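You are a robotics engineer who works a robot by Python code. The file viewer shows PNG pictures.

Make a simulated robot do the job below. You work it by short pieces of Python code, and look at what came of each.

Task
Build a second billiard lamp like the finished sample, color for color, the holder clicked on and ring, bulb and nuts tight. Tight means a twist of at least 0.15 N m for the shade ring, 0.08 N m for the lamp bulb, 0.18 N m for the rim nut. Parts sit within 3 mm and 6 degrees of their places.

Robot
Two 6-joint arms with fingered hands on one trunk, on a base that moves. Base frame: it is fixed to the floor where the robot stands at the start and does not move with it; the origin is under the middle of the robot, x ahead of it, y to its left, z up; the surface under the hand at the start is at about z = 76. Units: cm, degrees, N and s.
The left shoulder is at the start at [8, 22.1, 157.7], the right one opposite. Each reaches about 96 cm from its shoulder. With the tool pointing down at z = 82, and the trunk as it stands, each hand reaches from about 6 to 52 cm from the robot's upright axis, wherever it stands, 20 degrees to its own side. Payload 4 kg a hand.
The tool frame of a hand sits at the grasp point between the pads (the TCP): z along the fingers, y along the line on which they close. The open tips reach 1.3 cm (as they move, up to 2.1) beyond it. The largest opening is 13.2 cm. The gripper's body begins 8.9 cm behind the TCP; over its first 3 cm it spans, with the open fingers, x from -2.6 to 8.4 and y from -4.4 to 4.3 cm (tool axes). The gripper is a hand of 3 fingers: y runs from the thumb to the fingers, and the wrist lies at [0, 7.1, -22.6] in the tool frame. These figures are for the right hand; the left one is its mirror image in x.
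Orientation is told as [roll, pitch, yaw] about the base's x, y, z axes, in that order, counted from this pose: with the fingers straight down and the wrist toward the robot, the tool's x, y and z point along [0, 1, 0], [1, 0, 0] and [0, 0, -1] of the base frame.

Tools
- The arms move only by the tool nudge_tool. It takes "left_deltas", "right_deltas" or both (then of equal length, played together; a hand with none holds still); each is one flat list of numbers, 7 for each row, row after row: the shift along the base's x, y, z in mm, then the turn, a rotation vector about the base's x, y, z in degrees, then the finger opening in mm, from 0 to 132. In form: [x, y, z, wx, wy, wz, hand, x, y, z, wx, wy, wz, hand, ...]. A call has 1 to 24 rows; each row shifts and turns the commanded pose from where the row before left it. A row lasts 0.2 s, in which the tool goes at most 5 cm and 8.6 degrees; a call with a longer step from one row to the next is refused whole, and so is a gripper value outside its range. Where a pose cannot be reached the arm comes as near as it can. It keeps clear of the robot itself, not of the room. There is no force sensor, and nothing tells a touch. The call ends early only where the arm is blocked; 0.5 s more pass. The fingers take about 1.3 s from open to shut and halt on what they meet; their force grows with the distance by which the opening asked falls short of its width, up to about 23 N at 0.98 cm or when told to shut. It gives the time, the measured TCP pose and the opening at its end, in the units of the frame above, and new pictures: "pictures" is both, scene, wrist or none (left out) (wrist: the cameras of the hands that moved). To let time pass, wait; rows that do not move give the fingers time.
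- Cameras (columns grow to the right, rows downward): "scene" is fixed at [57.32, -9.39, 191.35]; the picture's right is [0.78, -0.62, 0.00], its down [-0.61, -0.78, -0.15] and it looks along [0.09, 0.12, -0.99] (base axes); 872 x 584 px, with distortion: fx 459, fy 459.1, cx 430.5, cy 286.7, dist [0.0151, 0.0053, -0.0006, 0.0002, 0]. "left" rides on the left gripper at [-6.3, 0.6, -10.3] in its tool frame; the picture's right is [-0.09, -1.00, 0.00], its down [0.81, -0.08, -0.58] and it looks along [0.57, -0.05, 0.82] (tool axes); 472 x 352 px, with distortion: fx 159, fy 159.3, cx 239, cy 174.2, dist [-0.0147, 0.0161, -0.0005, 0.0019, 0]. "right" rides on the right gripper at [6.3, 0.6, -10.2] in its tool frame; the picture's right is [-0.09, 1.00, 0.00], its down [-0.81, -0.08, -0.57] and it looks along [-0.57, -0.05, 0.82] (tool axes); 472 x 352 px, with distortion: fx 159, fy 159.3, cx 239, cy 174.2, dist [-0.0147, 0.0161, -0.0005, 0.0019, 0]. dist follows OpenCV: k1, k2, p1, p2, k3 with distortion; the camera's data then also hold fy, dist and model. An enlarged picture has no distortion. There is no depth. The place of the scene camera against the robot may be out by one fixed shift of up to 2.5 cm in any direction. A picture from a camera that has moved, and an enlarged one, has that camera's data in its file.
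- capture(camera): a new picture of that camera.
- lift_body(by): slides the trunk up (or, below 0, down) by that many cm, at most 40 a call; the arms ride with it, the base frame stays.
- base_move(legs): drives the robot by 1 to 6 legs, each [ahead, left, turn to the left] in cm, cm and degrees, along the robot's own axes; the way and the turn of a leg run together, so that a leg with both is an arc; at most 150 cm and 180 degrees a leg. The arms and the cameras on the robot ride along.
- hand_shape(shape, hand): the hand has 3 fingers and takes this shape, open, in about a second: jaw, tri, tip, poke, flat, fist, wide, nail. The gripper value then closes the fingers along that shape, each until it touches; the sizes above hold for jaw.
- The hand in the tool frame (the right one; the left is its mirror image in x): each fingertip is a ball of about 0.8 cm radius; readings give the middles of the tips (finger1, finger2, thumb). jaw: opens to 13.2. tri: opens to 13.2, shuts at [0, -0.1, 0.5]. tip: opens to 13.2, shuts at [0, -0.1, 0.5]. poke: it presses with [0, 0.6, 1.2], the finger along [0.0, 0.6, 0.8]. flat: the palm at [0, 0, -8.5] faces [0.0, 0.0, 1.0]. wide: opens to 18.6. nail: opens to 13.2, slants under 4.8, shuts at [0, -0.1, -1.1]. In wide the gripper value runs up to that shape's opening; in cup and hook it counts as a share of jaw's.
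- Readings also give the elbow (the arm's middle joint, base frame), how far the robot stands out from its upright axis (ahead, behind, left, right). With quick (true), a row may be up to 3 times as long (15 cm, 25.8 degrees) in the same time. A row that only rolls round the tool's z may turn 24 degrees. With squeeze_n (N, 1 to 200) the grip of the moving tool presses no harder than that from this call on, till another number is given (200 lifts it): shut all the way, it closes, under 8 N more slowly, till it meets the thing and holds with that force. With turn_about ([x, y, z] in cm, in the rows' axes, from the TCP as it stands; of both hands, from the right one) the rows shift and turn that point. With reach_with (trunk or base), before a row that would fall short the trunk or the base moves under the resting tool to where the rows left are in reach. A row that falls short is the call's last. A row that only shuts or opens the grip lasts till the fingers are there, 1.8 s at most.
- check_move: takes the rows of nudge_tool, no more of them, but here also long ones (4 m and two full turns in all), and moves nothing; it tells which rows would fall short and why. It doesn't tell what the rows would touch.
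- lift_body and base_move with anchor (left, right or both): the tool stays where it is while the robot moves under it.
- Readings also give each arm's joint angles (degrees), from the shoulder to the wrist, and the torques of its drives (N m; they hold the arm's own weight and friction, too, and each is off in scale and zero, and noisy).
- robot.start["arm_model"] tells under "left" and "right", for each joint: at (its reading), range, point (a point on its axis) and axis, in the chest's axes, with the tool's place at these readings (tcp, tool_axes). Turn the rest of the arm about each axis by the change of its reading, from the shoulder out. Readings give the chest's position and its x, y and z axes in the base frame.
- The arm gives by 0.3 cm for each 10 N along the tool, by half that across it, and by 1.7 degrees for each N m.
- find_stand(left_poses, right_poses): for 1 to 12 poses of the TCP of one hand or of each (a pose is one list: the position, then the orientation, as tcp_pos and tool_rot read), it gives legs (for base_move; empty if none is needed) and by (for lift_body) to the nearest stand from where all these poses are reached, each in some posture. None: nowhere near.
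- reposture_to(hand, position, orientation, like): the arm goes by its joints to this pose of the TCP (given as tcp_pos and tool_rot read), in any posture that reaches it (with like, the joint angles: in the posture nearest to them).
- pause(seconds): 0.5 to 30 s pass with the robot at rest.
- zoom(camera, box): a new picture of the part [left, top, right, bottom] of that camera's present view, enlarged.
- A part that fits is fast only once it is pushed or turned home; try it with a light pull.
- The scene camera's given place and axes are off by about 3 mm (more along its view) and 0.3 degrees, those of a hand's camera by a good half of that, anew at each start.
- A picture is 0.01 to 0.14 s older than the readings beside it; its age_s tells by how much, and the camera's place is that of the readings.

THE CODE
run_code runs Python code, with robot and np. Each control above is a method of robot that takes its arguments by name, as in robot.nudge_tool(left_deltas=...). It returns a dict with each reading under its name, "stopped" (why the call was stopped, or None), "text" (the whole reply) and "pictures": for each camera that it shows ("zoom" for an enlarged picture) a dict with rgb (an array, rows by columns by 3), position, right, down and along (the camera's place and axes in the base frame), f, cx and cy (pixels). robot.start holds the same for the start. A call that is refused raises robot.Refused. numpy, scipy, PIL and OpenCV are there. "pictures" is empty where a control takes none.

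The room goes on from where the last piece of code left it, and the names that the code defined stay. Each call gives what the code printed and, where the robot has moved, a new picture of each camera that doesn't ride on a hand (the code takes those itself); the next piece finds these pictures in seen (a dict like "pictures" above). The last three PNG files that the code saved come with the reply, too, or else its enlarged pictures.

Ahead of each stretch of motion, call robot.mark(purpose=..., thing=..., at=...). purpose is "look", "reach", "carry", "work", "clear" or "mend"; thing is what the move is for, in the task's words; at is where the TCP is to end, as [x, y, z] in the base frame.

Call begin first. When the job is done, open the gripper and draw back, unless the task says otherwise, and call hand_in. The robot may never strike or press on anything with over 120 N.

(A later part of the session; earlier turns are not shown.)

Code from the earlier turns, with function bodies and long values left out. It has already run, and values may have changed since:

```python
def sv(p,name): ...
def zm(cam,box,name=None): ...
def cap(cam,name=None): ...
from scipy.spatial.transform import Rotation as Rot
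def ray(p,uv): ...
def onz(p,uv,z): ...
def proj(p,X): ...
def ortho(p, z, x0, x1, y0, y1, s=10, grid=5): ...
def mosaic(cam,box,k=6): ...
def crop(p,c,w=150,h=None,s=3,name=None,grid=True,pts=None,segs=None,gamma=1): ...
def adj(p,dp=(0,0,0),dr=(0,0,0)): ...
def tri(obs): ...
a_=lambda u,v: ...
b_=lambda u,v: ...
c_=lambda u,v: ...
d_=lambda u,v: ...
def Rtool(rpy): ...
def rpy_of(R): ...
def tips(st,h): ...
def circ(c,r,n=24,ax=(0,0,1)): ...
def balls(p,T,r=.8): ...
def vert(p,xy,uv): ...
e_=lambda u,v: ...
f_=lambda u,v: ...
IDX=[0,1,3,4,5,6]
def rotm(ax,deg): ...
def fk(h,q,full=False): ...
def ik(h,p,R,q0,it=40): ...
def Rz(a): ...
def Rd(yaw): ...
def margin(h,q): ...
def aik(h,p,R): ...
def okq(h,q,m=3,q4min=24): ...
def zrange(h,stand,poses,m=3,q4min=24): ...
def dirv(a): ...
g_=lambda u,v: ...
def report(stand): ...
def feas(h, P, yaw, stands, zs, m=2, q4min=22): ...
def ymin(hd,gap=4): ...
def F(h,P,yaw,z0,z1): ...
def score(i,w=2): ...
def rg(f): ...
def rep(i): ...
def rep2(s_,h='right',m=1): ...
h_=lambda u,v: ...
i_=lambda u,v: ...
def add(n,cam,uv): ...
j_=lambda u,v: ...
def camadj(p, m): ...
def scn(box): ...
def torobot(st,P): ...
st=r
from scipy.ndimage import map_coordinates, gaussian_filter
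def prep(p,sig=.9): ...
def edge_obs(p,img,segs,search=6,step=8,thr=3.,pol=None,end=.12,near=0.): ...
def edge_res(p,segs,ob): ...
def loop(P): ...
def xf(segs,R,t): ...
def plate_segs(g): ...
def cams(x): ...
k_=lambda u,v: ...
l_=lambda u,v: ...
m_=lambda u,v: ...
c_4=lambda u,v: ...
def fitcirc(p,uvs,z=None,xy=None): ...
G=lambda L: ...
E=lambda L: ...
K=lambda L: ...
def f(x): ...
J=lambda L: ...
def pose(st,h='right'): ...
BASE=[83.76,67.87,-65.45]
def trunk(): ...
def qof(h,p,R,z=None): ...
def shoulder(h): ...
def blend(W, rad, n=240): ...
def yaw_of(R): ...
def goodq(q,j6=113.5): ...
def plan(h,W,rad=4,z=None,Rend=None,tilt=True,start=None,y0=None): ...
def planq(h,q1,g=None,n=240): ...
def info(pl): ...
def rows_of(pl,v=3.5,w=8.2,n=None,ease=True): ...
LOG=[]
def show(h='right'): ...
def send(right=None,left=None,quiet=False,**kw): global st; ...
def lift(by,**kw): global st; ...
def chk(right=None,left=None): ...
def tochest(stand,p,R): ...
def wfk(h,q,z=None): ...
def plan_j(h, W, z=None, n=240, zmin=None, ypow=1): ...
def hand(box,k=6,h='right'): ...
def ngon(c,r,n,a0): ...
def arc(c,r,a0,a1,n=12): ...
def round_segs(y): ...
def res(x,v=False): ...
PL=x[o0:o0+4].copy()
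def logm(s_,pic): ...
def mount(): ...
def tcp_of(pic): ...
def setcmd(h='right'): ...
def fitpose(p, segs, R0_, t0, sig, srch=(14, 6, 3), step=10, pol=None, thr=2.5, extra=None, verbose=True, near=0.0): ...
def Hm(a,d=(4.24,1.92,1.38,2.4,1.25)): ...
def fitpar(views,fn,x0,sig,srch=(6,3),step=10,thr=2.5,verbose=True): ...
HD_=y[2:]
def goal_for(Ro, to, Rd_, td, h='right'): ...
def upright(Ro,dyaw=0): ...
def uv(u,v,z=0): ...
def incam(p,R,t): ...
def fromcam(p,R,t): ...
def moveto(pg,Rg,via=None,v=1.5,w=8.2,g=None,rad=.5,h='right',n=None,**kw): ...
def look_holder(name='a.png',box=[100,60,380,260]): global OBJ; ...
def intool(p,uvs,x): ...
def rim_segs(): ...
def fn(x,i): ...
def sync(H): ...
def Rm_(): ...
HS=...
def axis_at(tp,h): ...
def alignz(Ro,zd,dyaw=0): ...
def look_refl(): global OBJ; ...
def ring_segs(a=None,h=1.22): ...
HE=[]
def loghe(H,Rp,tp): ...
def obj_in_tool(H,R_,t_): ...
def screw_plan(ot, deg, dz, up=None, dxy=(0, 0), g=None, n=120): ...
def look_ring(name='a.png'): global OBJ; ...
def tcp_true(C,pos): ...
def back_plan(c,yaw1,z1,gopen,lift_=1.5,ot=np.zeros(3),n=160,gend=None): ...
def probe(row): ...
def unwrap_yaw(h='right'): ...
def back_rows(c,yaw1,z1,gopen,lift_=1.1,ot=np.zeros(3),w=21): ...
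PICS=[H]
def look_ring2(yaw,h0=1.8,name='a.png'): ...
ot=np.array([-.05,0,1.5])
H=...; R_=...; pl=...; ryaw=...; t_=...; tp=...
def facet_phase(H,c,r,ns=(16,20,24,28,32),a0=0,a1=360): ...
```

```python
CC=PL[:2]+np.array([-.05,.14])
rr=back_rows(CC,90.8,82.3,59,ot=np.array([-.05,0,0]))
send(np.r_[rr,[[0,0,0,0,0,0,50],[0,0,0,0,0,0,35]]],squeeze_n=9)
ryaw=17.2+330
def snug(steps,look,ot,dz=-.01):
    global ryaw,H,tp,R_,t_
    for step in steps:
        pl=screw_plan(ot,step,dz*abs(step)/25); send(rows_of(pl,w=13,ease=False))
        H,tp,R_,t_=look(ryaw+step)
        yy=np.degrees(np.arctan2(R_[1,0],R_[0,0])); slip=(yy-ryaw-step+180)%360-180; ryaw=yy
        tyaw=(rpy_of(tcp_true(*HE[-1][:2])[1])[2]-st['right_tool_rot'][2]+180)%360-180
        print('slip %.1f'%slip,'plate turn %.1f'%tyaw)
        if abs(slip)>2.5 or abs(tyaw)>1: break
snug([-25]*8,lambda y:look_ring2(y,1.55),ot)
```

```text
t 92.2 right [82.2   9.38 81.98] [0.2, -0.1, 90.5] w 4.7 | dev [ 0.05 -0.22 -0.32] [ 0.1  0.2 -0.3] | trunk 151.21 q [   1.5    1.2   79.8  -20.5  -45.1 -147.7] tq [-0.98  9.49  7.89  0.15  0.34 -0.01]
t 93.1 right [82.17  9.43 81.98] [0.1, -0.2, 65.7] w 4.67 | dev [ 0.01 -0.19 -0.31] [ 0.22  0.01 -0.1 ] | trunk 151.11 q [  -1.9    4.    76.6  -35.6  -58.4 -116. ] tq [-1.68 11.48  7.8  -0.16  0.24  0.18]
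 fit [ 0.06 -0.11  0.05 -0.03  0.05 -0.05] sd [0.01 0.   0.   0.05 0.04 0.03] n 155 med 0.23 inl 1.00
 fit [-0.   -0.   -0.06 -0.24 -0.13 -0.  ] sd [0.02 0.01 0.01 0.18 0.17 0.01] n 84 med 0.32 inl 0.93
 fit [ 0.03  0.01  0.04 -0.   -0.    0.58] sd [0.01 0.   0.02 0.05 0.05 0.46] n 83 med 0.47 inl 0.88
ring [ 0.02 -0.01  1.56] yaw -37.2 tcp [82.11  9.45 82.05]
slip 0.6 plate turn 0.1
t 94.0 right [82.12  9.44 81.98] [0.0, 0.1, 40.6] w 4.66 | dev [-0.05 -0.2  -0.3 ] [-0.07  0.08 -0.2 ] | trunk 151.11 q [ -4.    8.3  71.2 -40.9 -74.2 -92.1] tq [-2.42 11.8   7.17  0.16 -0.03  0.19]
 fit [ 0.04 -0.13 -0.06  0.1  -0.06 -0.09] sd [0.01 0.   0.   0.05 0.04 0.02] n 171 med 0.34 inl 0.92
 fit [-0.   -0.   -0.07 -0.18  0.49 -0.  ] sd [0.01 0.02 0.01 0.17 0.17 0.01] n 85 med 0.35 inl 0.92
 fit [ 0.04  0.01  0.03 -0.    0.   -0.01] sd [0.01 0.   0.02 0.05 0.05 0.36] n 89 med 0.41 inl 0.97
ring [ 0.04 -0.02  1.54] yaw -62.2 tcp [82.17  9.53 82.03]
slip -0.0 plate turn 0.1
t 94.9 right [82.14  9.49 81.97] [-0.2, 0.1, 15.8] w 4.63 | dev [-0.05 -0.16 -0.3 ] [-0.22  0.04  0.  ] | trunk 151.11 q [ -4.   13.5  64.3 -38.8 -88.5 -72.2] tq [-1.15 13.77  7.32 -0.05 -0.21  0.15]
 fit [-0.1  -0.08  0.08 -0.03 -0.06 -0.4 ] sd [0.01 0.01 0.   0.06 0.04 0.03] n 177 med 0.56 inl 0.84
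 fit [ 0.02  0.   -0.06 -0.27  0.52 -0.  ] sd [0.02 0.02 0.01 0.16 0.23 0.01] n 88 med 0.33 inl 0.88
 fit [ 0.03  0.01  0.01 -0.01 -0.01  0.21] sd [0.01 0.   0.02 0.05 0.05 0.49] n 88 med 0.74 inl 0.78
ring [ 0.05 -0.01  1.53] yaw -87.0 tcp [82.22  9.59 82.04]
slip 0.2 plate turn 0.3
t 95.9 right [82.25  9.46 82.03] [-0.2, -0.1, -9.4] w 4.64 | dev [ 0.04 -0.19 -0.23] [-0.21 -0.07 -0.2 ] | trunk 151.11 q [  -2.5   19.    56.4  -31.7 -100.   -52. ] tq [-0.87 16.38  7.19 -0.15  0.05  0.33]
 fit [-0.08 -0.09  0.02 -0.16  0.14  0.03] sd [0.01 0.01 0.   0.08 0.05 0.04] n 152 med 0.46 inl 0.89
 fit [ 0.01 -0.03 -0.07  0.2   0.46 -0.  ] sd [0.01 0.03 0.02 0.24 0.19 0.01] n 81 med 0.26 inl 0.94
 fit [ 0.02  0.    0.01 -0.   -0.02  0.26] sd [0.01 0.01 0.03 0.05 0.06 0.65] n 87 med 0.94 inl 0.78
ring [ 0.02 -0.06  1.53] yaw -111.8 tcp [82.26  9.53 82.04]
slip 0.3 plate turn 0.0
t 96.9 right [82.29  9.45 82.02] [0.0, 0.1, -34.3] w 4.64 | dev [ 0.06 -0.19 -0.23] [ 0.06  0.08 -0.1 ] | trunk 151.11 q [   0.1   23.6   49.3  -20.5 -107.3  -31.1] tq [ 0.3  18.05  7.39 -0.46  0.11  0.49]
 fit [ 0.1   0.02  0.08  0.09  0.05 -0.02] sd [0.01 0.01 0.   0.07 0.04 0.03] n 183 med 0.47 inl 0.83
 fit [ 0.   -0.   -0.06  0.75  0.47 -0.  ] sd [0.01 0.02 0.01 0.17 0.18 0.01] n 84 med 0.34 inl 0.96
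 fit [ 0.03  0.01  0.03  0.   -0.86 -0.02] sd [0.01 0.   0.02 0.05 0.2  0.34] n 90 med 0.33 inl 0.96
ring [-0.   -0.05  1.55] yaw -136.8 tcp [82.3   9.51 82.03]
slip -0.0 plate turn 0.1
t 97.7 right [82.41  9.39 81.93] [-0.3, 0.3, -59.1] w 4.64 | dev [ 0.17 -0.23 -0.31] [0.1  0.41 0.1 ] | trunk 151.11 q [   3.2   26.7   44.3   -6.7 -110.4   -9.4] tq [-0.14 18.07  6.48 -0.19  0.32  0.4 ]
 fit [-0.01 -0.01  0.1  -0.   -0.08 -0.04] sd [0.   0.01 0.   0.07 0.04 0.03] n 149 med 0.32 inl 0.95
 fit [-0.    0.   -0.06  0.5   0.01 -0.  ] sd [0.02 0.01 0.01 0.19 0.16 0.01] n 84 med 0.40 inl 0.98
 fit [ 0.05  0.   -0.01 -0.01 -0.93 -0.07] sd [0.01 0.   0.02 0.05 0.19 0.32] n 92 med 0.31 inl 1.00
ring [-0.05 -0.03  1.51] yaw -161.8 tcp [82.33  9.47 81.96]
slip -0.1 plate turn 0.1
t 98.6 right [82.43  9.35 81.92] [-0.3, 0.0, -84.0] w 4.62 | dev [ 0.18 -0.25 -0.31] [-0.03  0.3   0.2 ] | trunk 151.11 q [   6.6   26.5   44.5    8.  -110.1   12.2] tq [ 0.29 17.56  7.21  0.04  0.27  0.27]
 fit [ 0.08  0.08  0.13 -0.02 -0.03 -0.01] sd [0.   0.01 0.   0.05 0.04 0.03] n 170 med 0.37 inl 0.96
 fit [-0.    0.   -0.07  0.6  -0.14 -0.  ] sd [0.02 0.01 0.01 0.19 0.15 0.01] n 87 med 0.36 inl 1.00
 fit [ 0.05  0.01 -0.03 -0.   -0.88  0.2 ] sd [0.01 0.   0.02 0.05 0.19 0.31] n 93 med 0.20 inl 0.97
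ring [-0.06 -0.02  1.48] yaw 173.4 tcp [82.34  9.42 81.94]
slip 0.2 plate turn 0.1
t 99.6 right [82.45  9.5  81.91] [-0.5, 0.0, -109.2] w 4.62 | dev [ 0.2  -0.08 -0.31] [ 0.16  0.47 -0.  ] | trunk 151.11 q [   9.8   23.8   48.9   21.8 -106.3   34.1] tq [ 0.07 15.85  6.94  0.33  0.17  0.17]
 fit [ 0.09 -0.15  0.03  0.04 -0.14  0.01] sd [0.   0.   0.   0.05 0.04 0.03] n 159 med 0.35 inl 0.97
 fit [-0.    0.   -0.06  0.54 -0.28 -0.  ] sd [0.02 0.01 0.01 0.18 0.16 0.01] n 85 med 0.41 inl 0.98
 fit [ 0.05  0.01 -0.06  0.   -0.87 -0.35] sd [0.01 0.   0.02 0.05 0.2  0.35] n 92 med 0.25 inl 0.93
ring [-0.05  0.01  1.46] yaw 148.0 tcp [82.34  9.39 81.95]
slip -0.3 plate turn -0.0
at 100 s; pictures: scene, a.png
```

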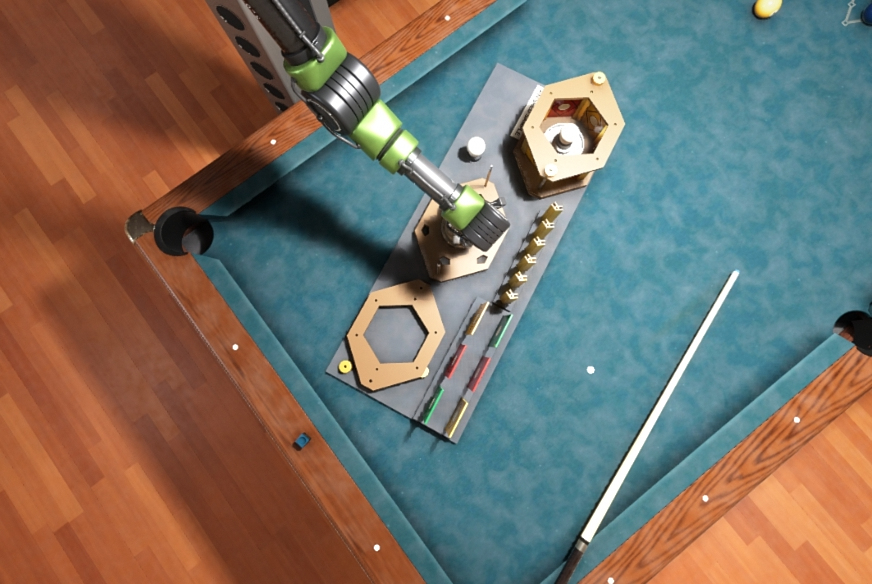

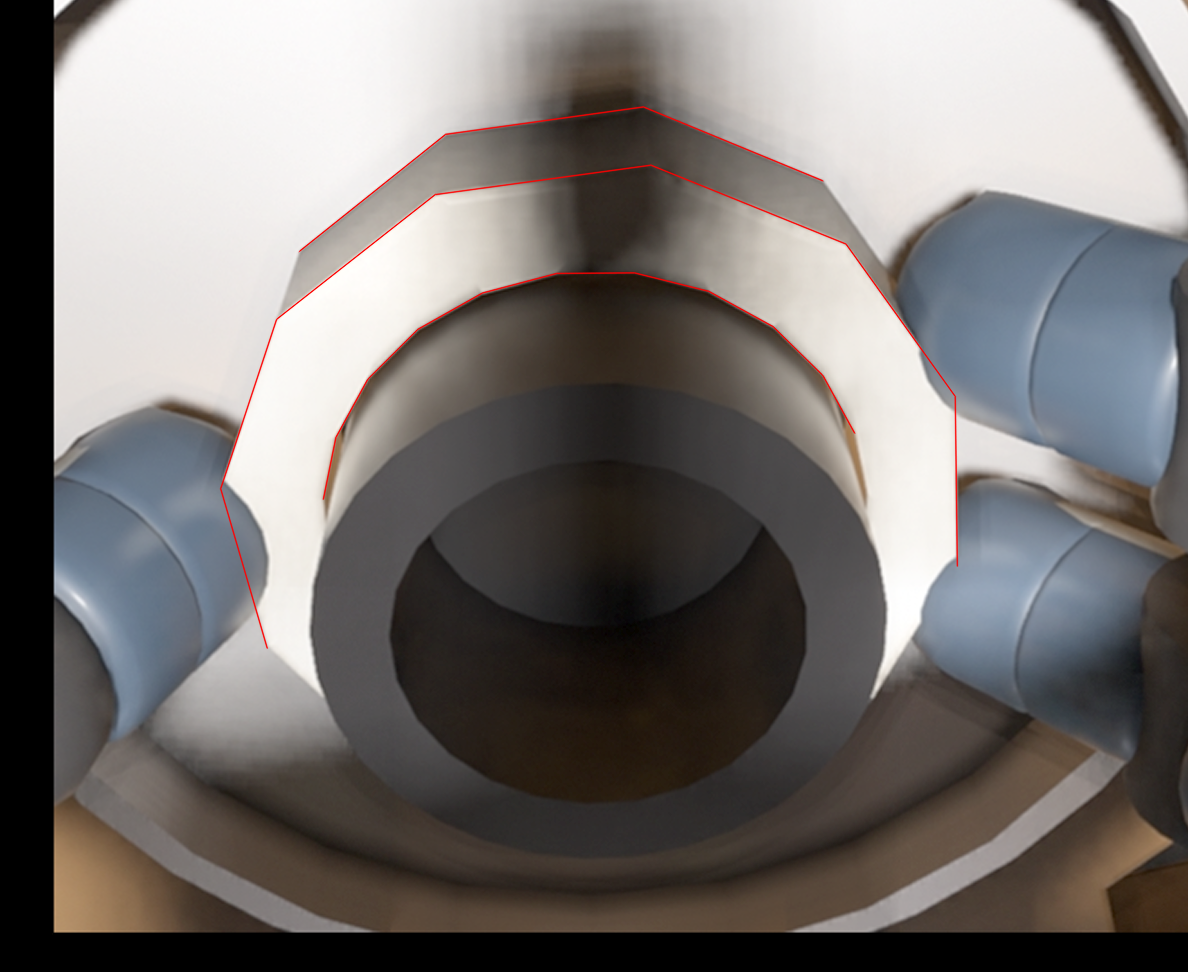

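```python
for Hh in PICS[-8:]:
    Rh,th=fitpose(Hh,HS[:64],np.eye(3),PL[:3]+[0,0,.1],[.2,.2,.2,.3,.3,.01],srch=(20,8,4),verbose=False)
    print('%.0f'%yaw_of(tcp_of(Hh)[1]),facet_phase(Hh,th+Rh[:,2]*HD_[0],HD_[2],ns=(24,)))
import io,contextlib
def quiet(f,*a,**k):
    b=io.StringIO()
    with contextlib.redirect_stdout(b): r=f(*a,**k)
    print('\n'.join(l for l in b.getvalue().split('\n') if l and not l.startswith(' fit')))
    return r
quiet(snug,[-26]*5,lambda y:look_ring2(y,1.42),ot)
```

```text
66 {24: (np.float64(4.8), np.float64(2.8))}
41 {24: (np.float64(4.9), np.float64(2.5))}
16 {24: (np.float64(4.2), np.float64(1.9))}
-9 {24: (np.float64(4.2), np.float64(1.9))}
-34 {24: (np.float64(3.8), np.float64(2.8))}
-59 {24: (np.float64(4.5), np.float64(2.1))}
-84 {24: (np.float64(4.7), np.float64(2.6))}
-109 {24: (np.float64(4.6), np.float64(2.7))}
t 100.5 right [82.43  9.47 81.91] [-0.5, -0.1, -135.4] w 4.62 | dev [ 0.19 -0.09 -0.3 ] [ 0.29  0.42 -0.2 ] | trunk 151.11 q [ 12.5  18.9  56.4  33.  -98.1  55.8] tq [-1.33 14.08  6.98  0.49  0.07  0.08]
ring [-0.04  0.03  1.45] yaw 121.7 tcp [82.29  9.36 81.94]
slip -0.3 plate turn 0.1
t 101.6 right [82.35  9.35 81.96] [-0.2, -0.2, -161.1] w 4.62 | dev [ 0.13 -0.2  -0.24] [0.12 0.25 0.1 ] | trunk 151.11 q [ 13.9  13.3  64.5  39.5 -85.8  76. ] tq [-1.35 12.36  6.73  0.56 -0.06  0.06]
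ring [-0.02  0.05  1.45] yaw 96.1 tcp [82.27  9.35 81.95]
slip 0.4 plate turn 0.1
t 102.6 right [82.31  9.35 81.96] [-0.2, 0.0, 172.7] w 4.62 | dev [ 0.11 -0.2  -0.23] [ 0.2  -0.03 -0.1 ] | trunk 151.11 q [ 13.7   7.7  71.9  40.6 -70.3  97.3] tq [-1.64  9.97  6.92  0.68  0.    0.19]
ring [0.   0.05 1.42] yaw 69.8 tcp [82.22  9.37 81.95]
slip -0.3 plate turn 0.0
t 104.3 right [82.18  9.36 81.96] [0.0, -0.1, 146.6] w 4.62 | dev [ 0.01 -0.2  -0.22] [ 0.05  0.08 -0.2 ] | trunk 151.11 q [ 11.2   3.2  77.4  33.  -54.  123.3] tq [-1.88  7.84  6.47  0.57 -0.27  0.28]
ring [0.04 0.02 1.4 ] yaw 44.4 tcp [82.2   9.38 81.97]
slip 0.5 plate turn 0.1
t 105.5 right [82.14  9.41 81.95] [-0.1, 0.2, 120.7] w 4.61 | dev [-0.02 -0.16 -0.22] [-0.12 -0.19 -0.1 ] | trunk 151.28 q [  7.2   0.6  80.2  12.8 -42.  160.3] tq [-2.57  6.61  6.25  0.82 -0.08  0.38]
ring [0.06 0.01 1.39] yaw 18.0 tcp [82.17  9.45 81.96]
slip -0.4 plate turn 0.1
at 105 s; pictures: scene, a.png
```

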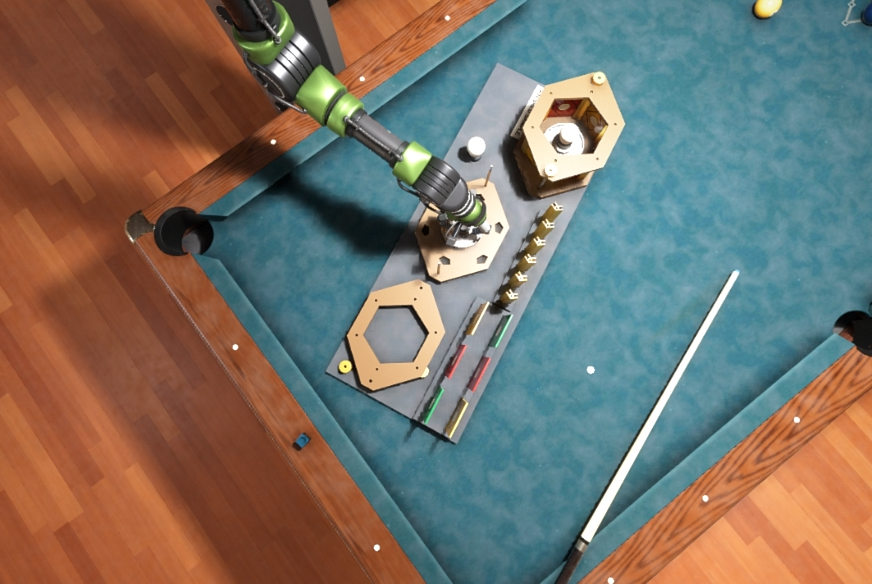

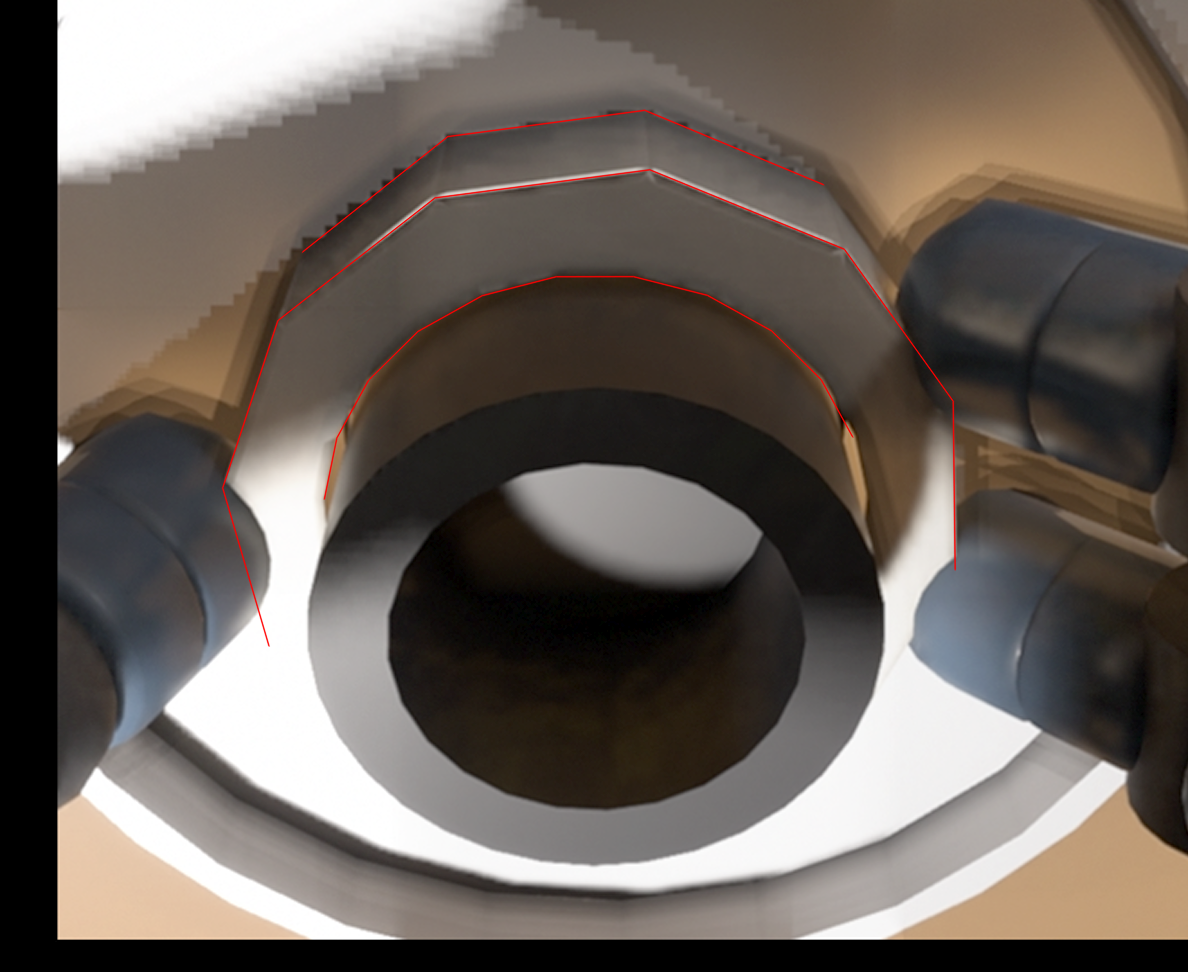

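```python
rr=back_rows(CC,90.8,82.3,59,ot=np.array([-.05,0,0]))
send(np.r_[rr,[[0,0,0,0,0,0,50],[0,0,0,0,0,0,35]]],squeeze_n=9)
ryaw=18.0+330
quiet(snug,[-25]*8,lambda y:look_ring2(y,1.38),ot,dz=-.005)
```

```text
t 110.6 right [82.24  9.33 81.97] [0.2, -0.1, 90.8] w 4.81 | dev [ 0.09 -0.27 -0.33] [0.1 0.2 0. ] | trunk 151.35 q [   1.6    1.2   79.6  -20.1  -44.9 -147.9] tq [-1.31  8.22  7.06  0.27 -0.12  0.08]
t 112.0 right [82.24  9.38 81.98] [0.1, -0.1, 65.8] w 4.77 | dev [ 0.08 -0.24 -0.31] [0.13 0.05 0.  ] | trunk 151.35 q [  -2.1    4.    76.3  -36.1  -58.2 -115.5] tq [-1.59 10.9   7.46  0.03  0.07  0.07]
ring [ 0.03 -0.01  1.37] yaw -35.6 tcp [82.16  9.51 81.9 ]
slip 1.4 plate turn 0.0
t 112.9 right [82.22  9.48 81.99] [0.0, -0.1, 40.8] w 4.78 | dev [ 0.05 -0.16 -0.3 ] [ 0.07 -0.08 -0.  ] | trunk 151.35 q [ -3.9   8.4  70.9 -40.7 -73.9 -92.3] tq [-1.91 12.12  7.31 -0.04 -0.15  0.14]
ring [ 0.05 -0.03  1.31] yaw -60.7 tcp [82.21  9.56 81.9 ]
slip -0.2 plate turn 0.1
t 113.8 right [82.25  9.5  81.99] [-0.3, -0.1, 15.8] w 4.78 | dev [ 0.06 -0.15 -0.3 ] [-0.26 -0.18 -0.  ] | trunk 151.35 q [ -4.   13.6  64.  -38.7 -88.3 -72. ] tq [-1.41 13.64  7.06  0.04 -0.34  0.12]
ring [ 0.05 -0.02  1.29] yaw -85.6 tcp [82.27  9.6  81.91]
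slip 0.1 plate turn 0.2
t 114.8 right [82.19  9.63 81.86] [0.0, 0.2, -9.3] w 4.78 | dev [-0.02 -0.02 -0.42] [ 0.03  0.2  -0.1 ] | trunk 151.35 q [ -2.6  19.2  55.9 -31.8 -99.9 -51.9] tq [-0.91 15.27  6.98 -0.07 -0.59  0.24]
ring [ 0.02 -0.05  1.32] yaw -109.7 tcp [82.29  9.55 81.93]
slip 0.9 plate turn 0.0
t 115.7 right [82.23  9.62 81.86] [-0.3, 0.2, -34.1] w 4.78 | dev [ 0.   -0.02 -0.42] [-0.14  0.33  0.1 ] | trunk 151.35 q [   0.    23.7   49.   -20.5 -107.2  -31. ] tq [-0.66 16.5   6.78  0.11 -0.44  0.26]
ring [-0.01 -0.05  1.37] yaw -135.0 tcp [82.35  9.52 81.93]
slip -0.3 plate turn -0.0
t 116.5 right [82.27  9.56 81.87] [0.0, 0.4, -59.1] w 4.78 | dev [ 0.03 -0.06 -0.4 ] [0.34 0.21 0.1 ] | trunk 151.35 q [   3.3   26.7   44.    -6.5 -110.4   -9.6] tq [-0.43 17.76  6.91  0.1  -0.17  0.29]
ring [-0.05 -0.03  1.35] yaw -160.0 tcp [82.35  9.48 81.91]
slip 0.0 plate turn 0.1
t 117.5 right [82.26  9.55 81.88] [-0.1, 0.0, -84.2] w 4.77 | dev [ 0.01 -0.05 -0.39] [-0.01  0.1  -0.  ] | trunk 151.35 q [   6.7   26.1   45.2    8.2 -110.2   12.3] tq [ 0.12 16.32  5.81  0.1  -0.94  0.41]
ring [-0.07 -0.01  1.34] yaw 174.9 tcp [82.32  9.46 81.91]
slip -0.2 plate turn 0.1
t 118.3 right [82.37  9.53 81.92] [-0.5, 0.0, -109.0] w 4.77 | dev [ 0.12 -0.05 -0.34] [0.16 0.47 0.2 ] | trunk 151.35 q [   9.8   23.7   49.    21.7 -106.5   33.9] tq [-0.16 15.93  7.02  0.41 -0.26  0.23]
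ring [-0.06  0.02  1.34] yaw 150.2 tcp [82.33  9.42 81.92]
slip 0.3 plate turn 0.1
at 118 s; pictures: scene, a.png
```

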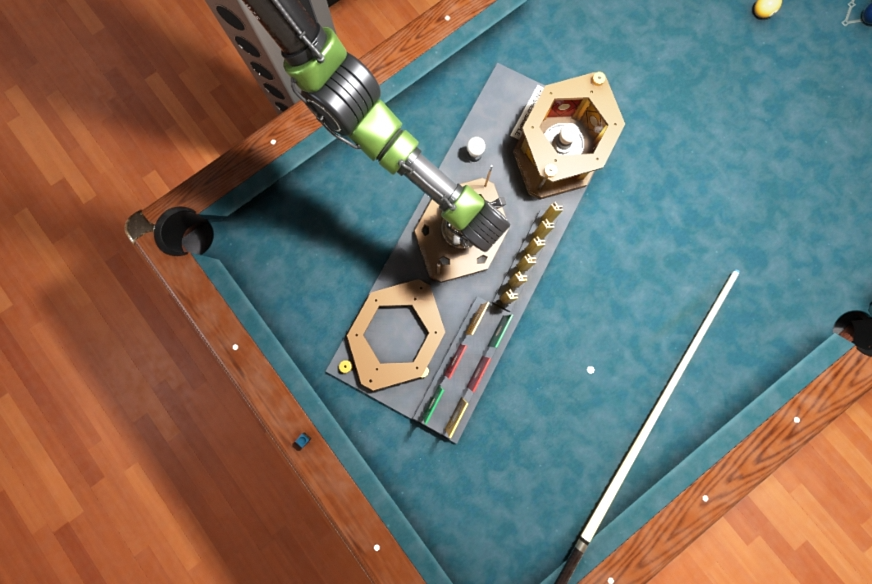

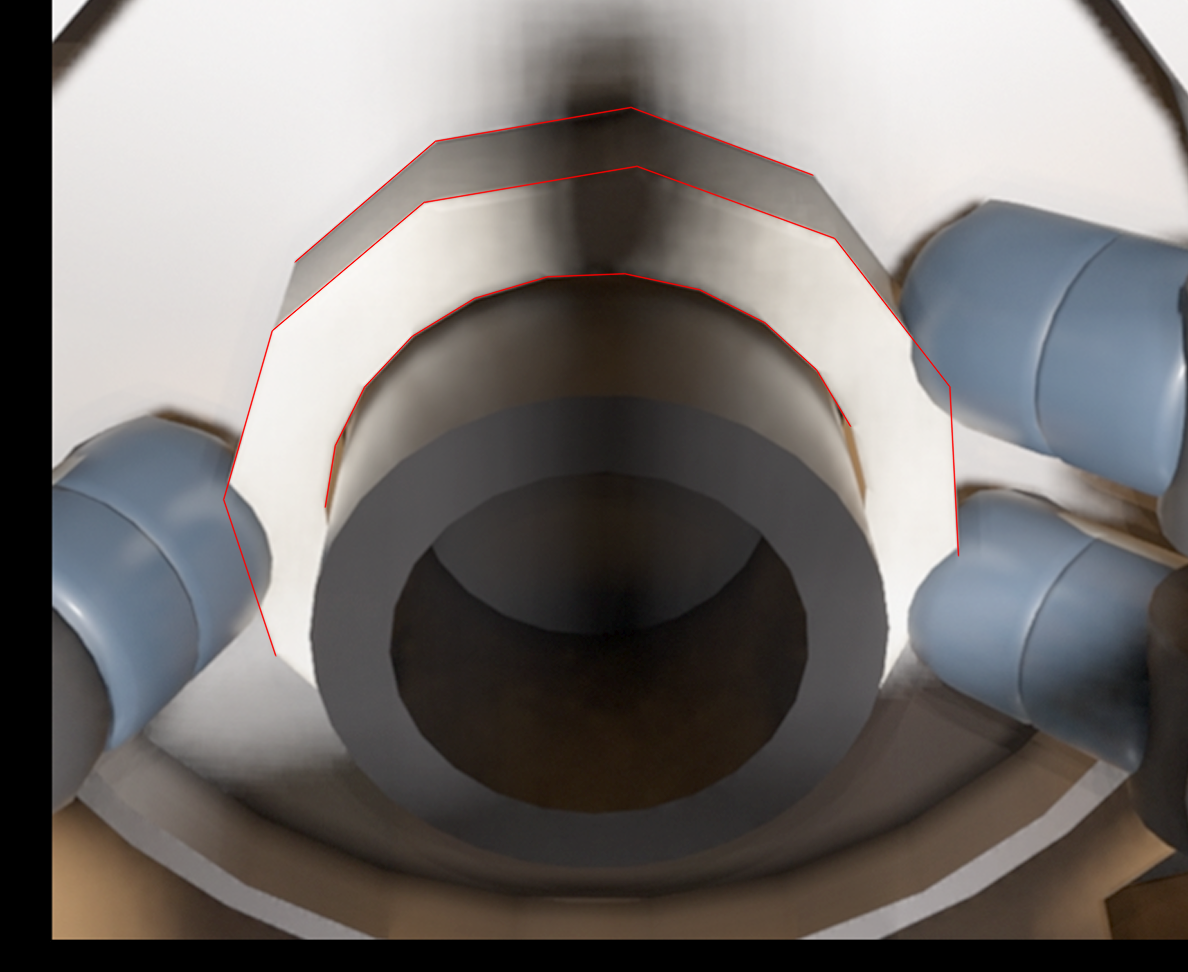

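```python
def facets(pics):
    for Hh in pics:
        Rh,th=fitpose(Hh,HS[:64],np.eye(3),PL[:3]+[0,0,.1],[.2,.2,.2,.3,.3,.01],srch=(20,8,4),verbose=False)
        print('%.0f'%yaw_of(tcp_of(Hh)[1]),facet_phase(Hh,th+Rh[:,2]*HD_[0],HD_[2],ns=(24,)))
facets(PICS[-13:])
p=scn([390,180,535,277]); crop(p,(436,292),200,200,s=2.4,name='c.png',gamma=.8,grid=False)
Hw=hand([130,60,350,230],k=5); crop(Hw,(550,425),550,425,s=1,name='a.png',gamma=.8,grid=False);
```

```text
-135 {24: (np.float64(4.4), np.float64(2.3))}
-161 {24: (np.float64(4.5), np.float64(2.0))}
173 {24: (np.float64(4.3), np.float64(0.7))}
147 {24: (np.float64(4.3), np.float64(0.6))}
121 {24: (np.float64(4.9), np.float64(13.6))}
66 {24: (np.float64(4.2), np.float64(13.8))}
41 {24: (np.float64(4.5), np.float64(13.7))}
16 {24: (np.float64(5.4), np.float64(13.0))}
-9 {24: (np.float64(3.3), np.float64(11.5))}
-34 {24: (np.float64(2.5), np.float64(2.7))}
-59 {24: (np.float64(4.8), np.float64(9.4))}
-84 {24: (np.float64(4.4), np.float64(14.2))}
-109 {24: (np.float64(4.8), np.float64(4.7))}
at 118 s; pictures: c.png, a.png
```

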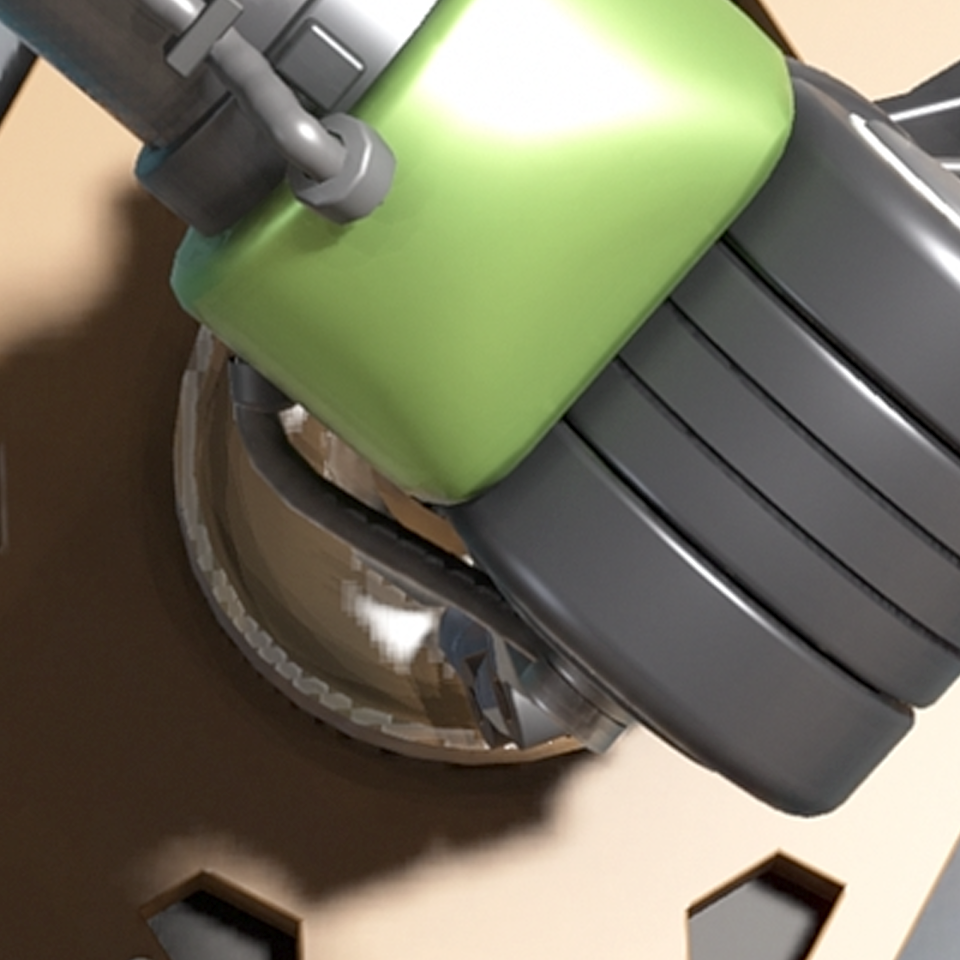

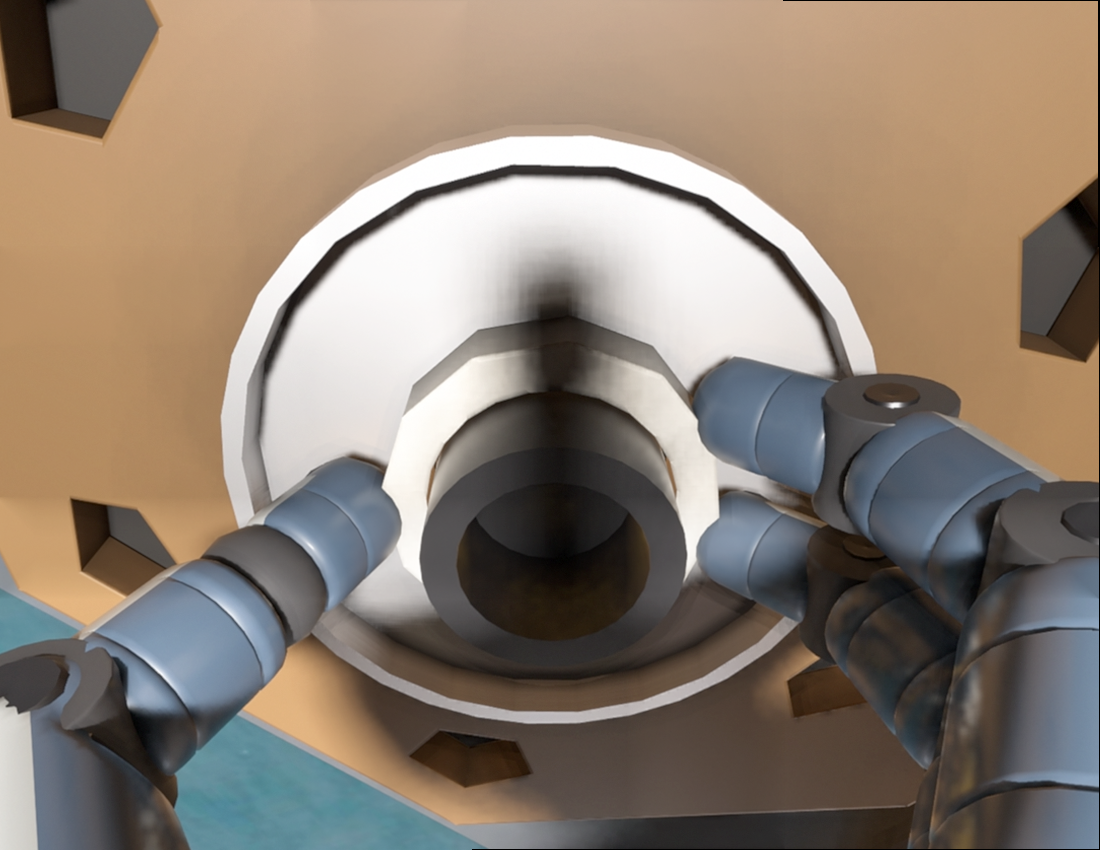

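```python
for C,pos,pr_,Rr_,pc_,Rc_ in HE:
    p_,R2_=tcp_true(C,pos); print('yaw %6.1f'%yaw_of(Rc_),'rot dev',Rot.from_matrix(R2_@Rc_.T).as_rotvec(degrees=True),'pos dev',p_-pc_)
def jac(r):
    q=np.array(r['right_joint angles']); pc,Rc,P,A=fk('right',q,True); Rb=Rz(BASE[2])
    return np.hstack([np.cross(A,pc-P)/100@Rb.T,A@Rb.T])   # rows: joints; cols: F(3), M(3)
sg=np.array([.45,.5,.3,.12,.12,.04])
L3=[l[0] for l in LOG]; ts=[r['clock'] for r in L3]
A=[r for r in L3 if 93<r['clock']<100]; B=[r for r in L3 if 111.5<r['clock']<119]
for a,b in zip(A,B):
    d=(np.array(b['right_joint torques'])-a['right_joint torques'])[IDX]; J_=jac(b)[:,[0,1,2,5]]
    w,*_=np.linalg.lstsq(J_/sg[:,None],d/sg,rcond=None); print(a['right_tool_rot'][2],d,'F,Mz',w,'sd',np.sqrt(np.linalg.inv((J_/sg[:,None]).T@(J_/sg[:,None]))[3,3]).round(2))
```

```text
yaw  -55.0 rot dev [-0.24  0.24  0.34] pos dev [ 0.01 -0.16 -0.06]
yaw  120.0 rot dev [-0.1  -0.36 -0.12] pos dev [ 0.09 -0.22  0.04]
yaw   89.8 rot dev [0.14 0.32 0.16] pos dev [-0.05 -0.11 -0.2 ]
yaw -100.2 rot dev [0.02 0.33 0.01] pos dev [-0.05 -0.13 -0.21]
yaw -140.2 rot dev [ 0.27  0.4  -0.22] pos dev [-0.03 -0.14 -0.23]
yaw -165.2 rot dev [ 0.27  0.35 -0.14] pos dev [-0.01 -0.14 -0.21]
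yaw  169.8 rot dev [ 0.12  0.01 -0.35] pos dev [ 0.01 -0.18 -0.2 ]
yaw  144.8 rot dev [-0.01 -0.15  0.04] pos dev [-0.01 -0.18 -0.18]
yaw  120.8 rot dev [0.21 0.12 0.12] pos dev [-0.   -0.19 -0.19]
yaw   65.8 rot dev [ 0.28 -0.19 -0.02] pos dev [-0.05 -0.17 -0.24]
yaw   40.8 rot dev [-0.17 -0.02 -0.09] pos dev [-0.   -0.11 -0.25]
yaw   15.8 rot dev [-0.24 -0.03  0.31] pos dev [ 0.03 -0.05 -0.23]
yaw   -9.2 rot dev [-0.15 -0.06 -0.17] pos dev [ 0.05 -0.12 -0.22]
yaw  -34.2 rot dev [-0.11  0.07  0.02] pos dev [ 0.08 -0.13 -0.22]
yaw  -59.2 rot dev [-0.08  0.44  0.19] pos dev [ 0.09 -0.15 -0.28]
yaw  -84.2 rot dev [-0.02  0.39  0.35] pos dev [ 0.09 -0.18 -0.29]
yaw -109.2 rot dev [ 0.08  0.58 -0.02] pos dev [ 0.09 -0.19 -0.27]
yaw -135.2 rot dev [ 0.28  0.43 -0.12] pos dev [ 0.06 -0.21 -0.27]
yaw -161.2 rot dev [0.11 0.22 0.19] pos dev [ 0.05 -0.2  -0.25]
yaw  172.8 rot dev [ 0.15 -0.01 -0.07] pos dev [ 0.03 -0.18 -0.24]
yaw  146.8 rot dev [ 0.05  0.09 -0.07] pos dev [ 0.02 -0.18 -0.2 ]
yaw  120.8 rot dev [-0.14 -0.07 -0.  ] pos dev [ 0.01 -0.12 -0.2 ]
yaw   65.8 rot dev [ 0.12 -0.03  0.  ] pos dev [ 0.01 -0.1  -0.39]
yaw   40.8 rot dev [-0.03 -0.14  0.12] pos dev [ 0.04 -0.08 -0.39]
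yaw   15.8 rot dev [-0.28 -0.15  0.21] pos dev [ 0.08 -0.05 -0.37]
yaw   -9.2 rot dev [-0.05  0.1  -0.08] pos dev [ 0.09 -0.1  -0.35]
yaw  -34.2 rot dev [-0.13  0.21  0.05] pos dev [ 0.12 -0.12 -0.34]
yaw  -59.2 rot dev [0.17 0.17 0.2 ] pos dev [ 0.11 -0.14 -0.36]
yaw  -84.2 rot dev [-0.15  0.14  0.1 ] pos dev [ 0.07 -0.14 -0.36]
yaw -109.2 rot dev [0.15 0.47 0.33] pos dev [ 0.08 -0.16 -0.34]
65.7 [ 0.09 -0.58 -0.34  0.19 -0.17 -0.11] F,Mz [0.03 1.28 0.08 0.08] sd 0.06
40.6 [ 0.51  0.32  0.14 -0.2  -0.12 -0.05] F,Mz [-0.86 -0.    0.94 -0.  ] sd 0.06
15.8 [-0.26 -0.13 -0.26  0.09 -0.13 -0.03] F,Mz [ 0.15  0.65  0.08 -0.03] sd 0.06
-9.4 [-0.04 -1.11 -0.21  0.08 -0.64 -0.09] F,Mz [-0.61  2.28  1.65 -0.13] sd 0.06
-34.3 [-0.96 -1.55 -0.61  0.57 -0.55 -0.23] F,Mz [ 1.19  3.04  0.43 -0.07] sd 0.07
-59.1 [-0.29 -0.31  0.43  0.29 -0.49 -0.11] F,Mz [ 0.63  1.73  2.55 -0.03] sd 0.07
-84.0 [-0.17 -1.24 -1.4   0.06 -1.21  0.14] F,Mz [-1.28  4.37  2.85 -0.08] sd 0.07
-109.2 [-0.23  0.08  0.08  0.08 -0.43  0.06] F,Mz [-0.23  1.33  2.22  0.  ] sd 0.07
at 118 s; pictures: none, as the robot has not moved
```

```python
send([[0,0,1.0,0,0,0,53],[0,0,1.0,0,0,0,53],[0,0,0,0,0,0,38],[0,0,-4,0,0,0,38],[0,0,-4,0,0,0,38]],squeeze_n=200)
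print(st['right_fingertips'])
H,tp,R_,t_=quiet(look_ring2,150.2,1.34); facets(PICS[-1:]); ryaw=np.degrees(np.arctan2(R_[1,0],R_[0,0])); ST0=st
```

```text
t 120.7 right [82.33  9.55 81.95] [-0.3, -0.1, -109.1] w 4.65 | dev [ 0.08 -0.03  0.29] [0.   0.32 0.1 ] | trunk 151.29 q [   9.8   24.    48.4   21.6 -106.    33.7] tq [-1.97 10.16  3.62  0.38  1.44 -0.18]
[[1.24, 3.01, 0.52], [-1.25, 3.06, 0.43], [0.05, -3.14, 0.32]]
ring [-0.05  0.01  1.33] yaw 149.6 tcp [82.29  9.44 81.96]
-109 {24: (np.float64(4.8), np.float64(4.4))}
at 121 s; pictures: scene, a.png
```

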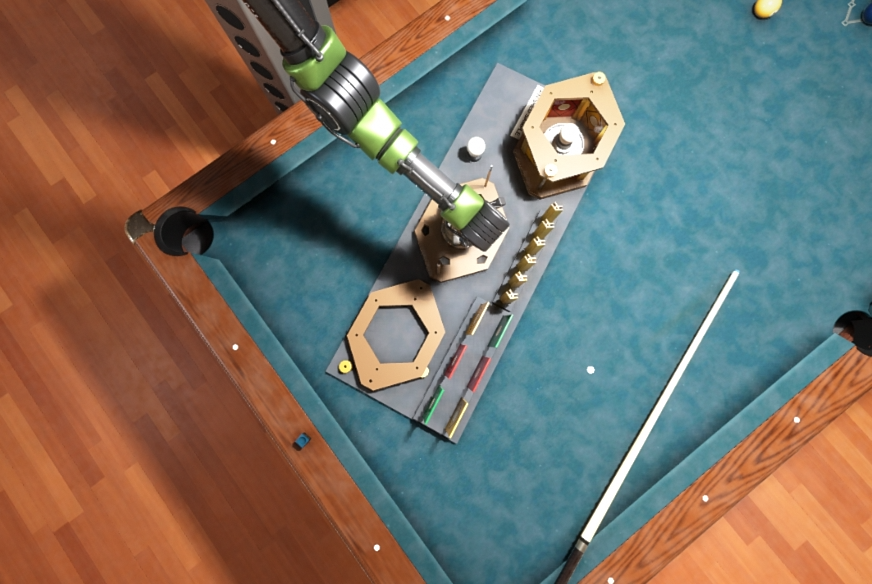

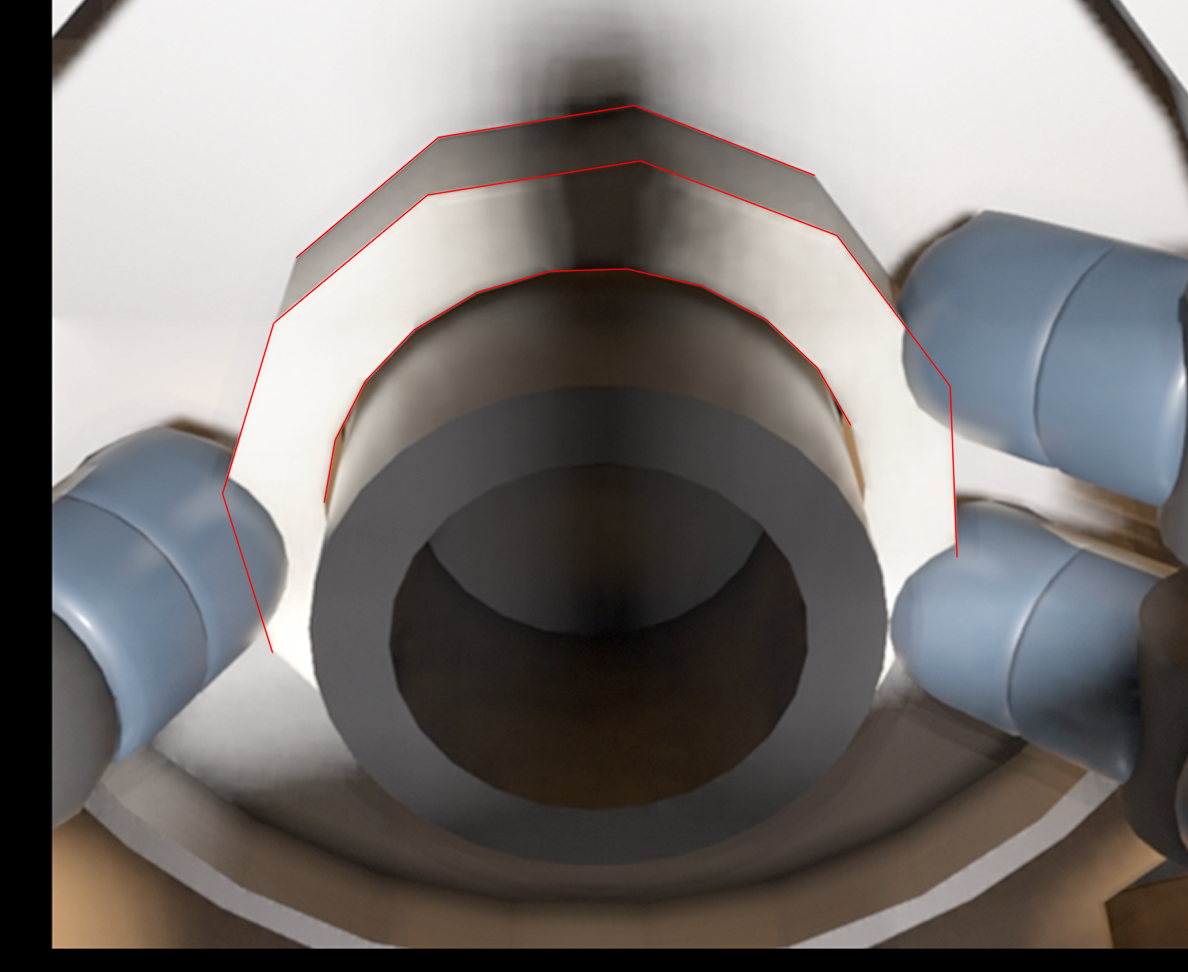

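```python
def wrench(a,b):
    d=(np.array(b['right_joint torques'])-a['right_joint torques'])[IDX]; J_=jac(b)[:,[0,1,2,5]]
    return np.linalg.lstsq(J_/sg[:,None],d/sg,rcond=None)[0]
quiet(snug,[-11],lambda y:look_ring2(y,1.34),ot,dz=0); facets(PICS[-1:]); print(wrench(ST0,st),st['right_fingertips'])
C,pos,pr_,Rr_,pc_,Rc_=HE[-1]; print(Rot.from_matrix(tcp_true(C,pos)[1]@Rc_.T).as_rotvec(degrees=True))
```

```text
t 121.5 right [82.35  9.55 81.93] [-0.1, -0.1, -120.3] w 4.68 | dev [ 0.11 -0.02  0.27] [-0.04  0.14 -0.1 ] | trunk 151.28 q [  11.1   22.    51.5   27.  -103.1   42.9] tq [-1.6   9.93  3.88  0.72  1.6  -0.33]
ring [-0.04  0.03  1.31] yaw 138.8 tcp [82.29  9.44 81.93]
slip 0.2 plate turn 0.2
-120 {24: (np.float64(4.4), np.float64(3.7))}
[ 1.32 -0.41 -0.59  0.02] [[1.18, 3.03, 0.4], [-1.25, 3.06, 0.43], [0.05, -3.14, 0.32]]
[-0.12  0.17  0.12]
at 121 s; pictures: scene, a.png
```

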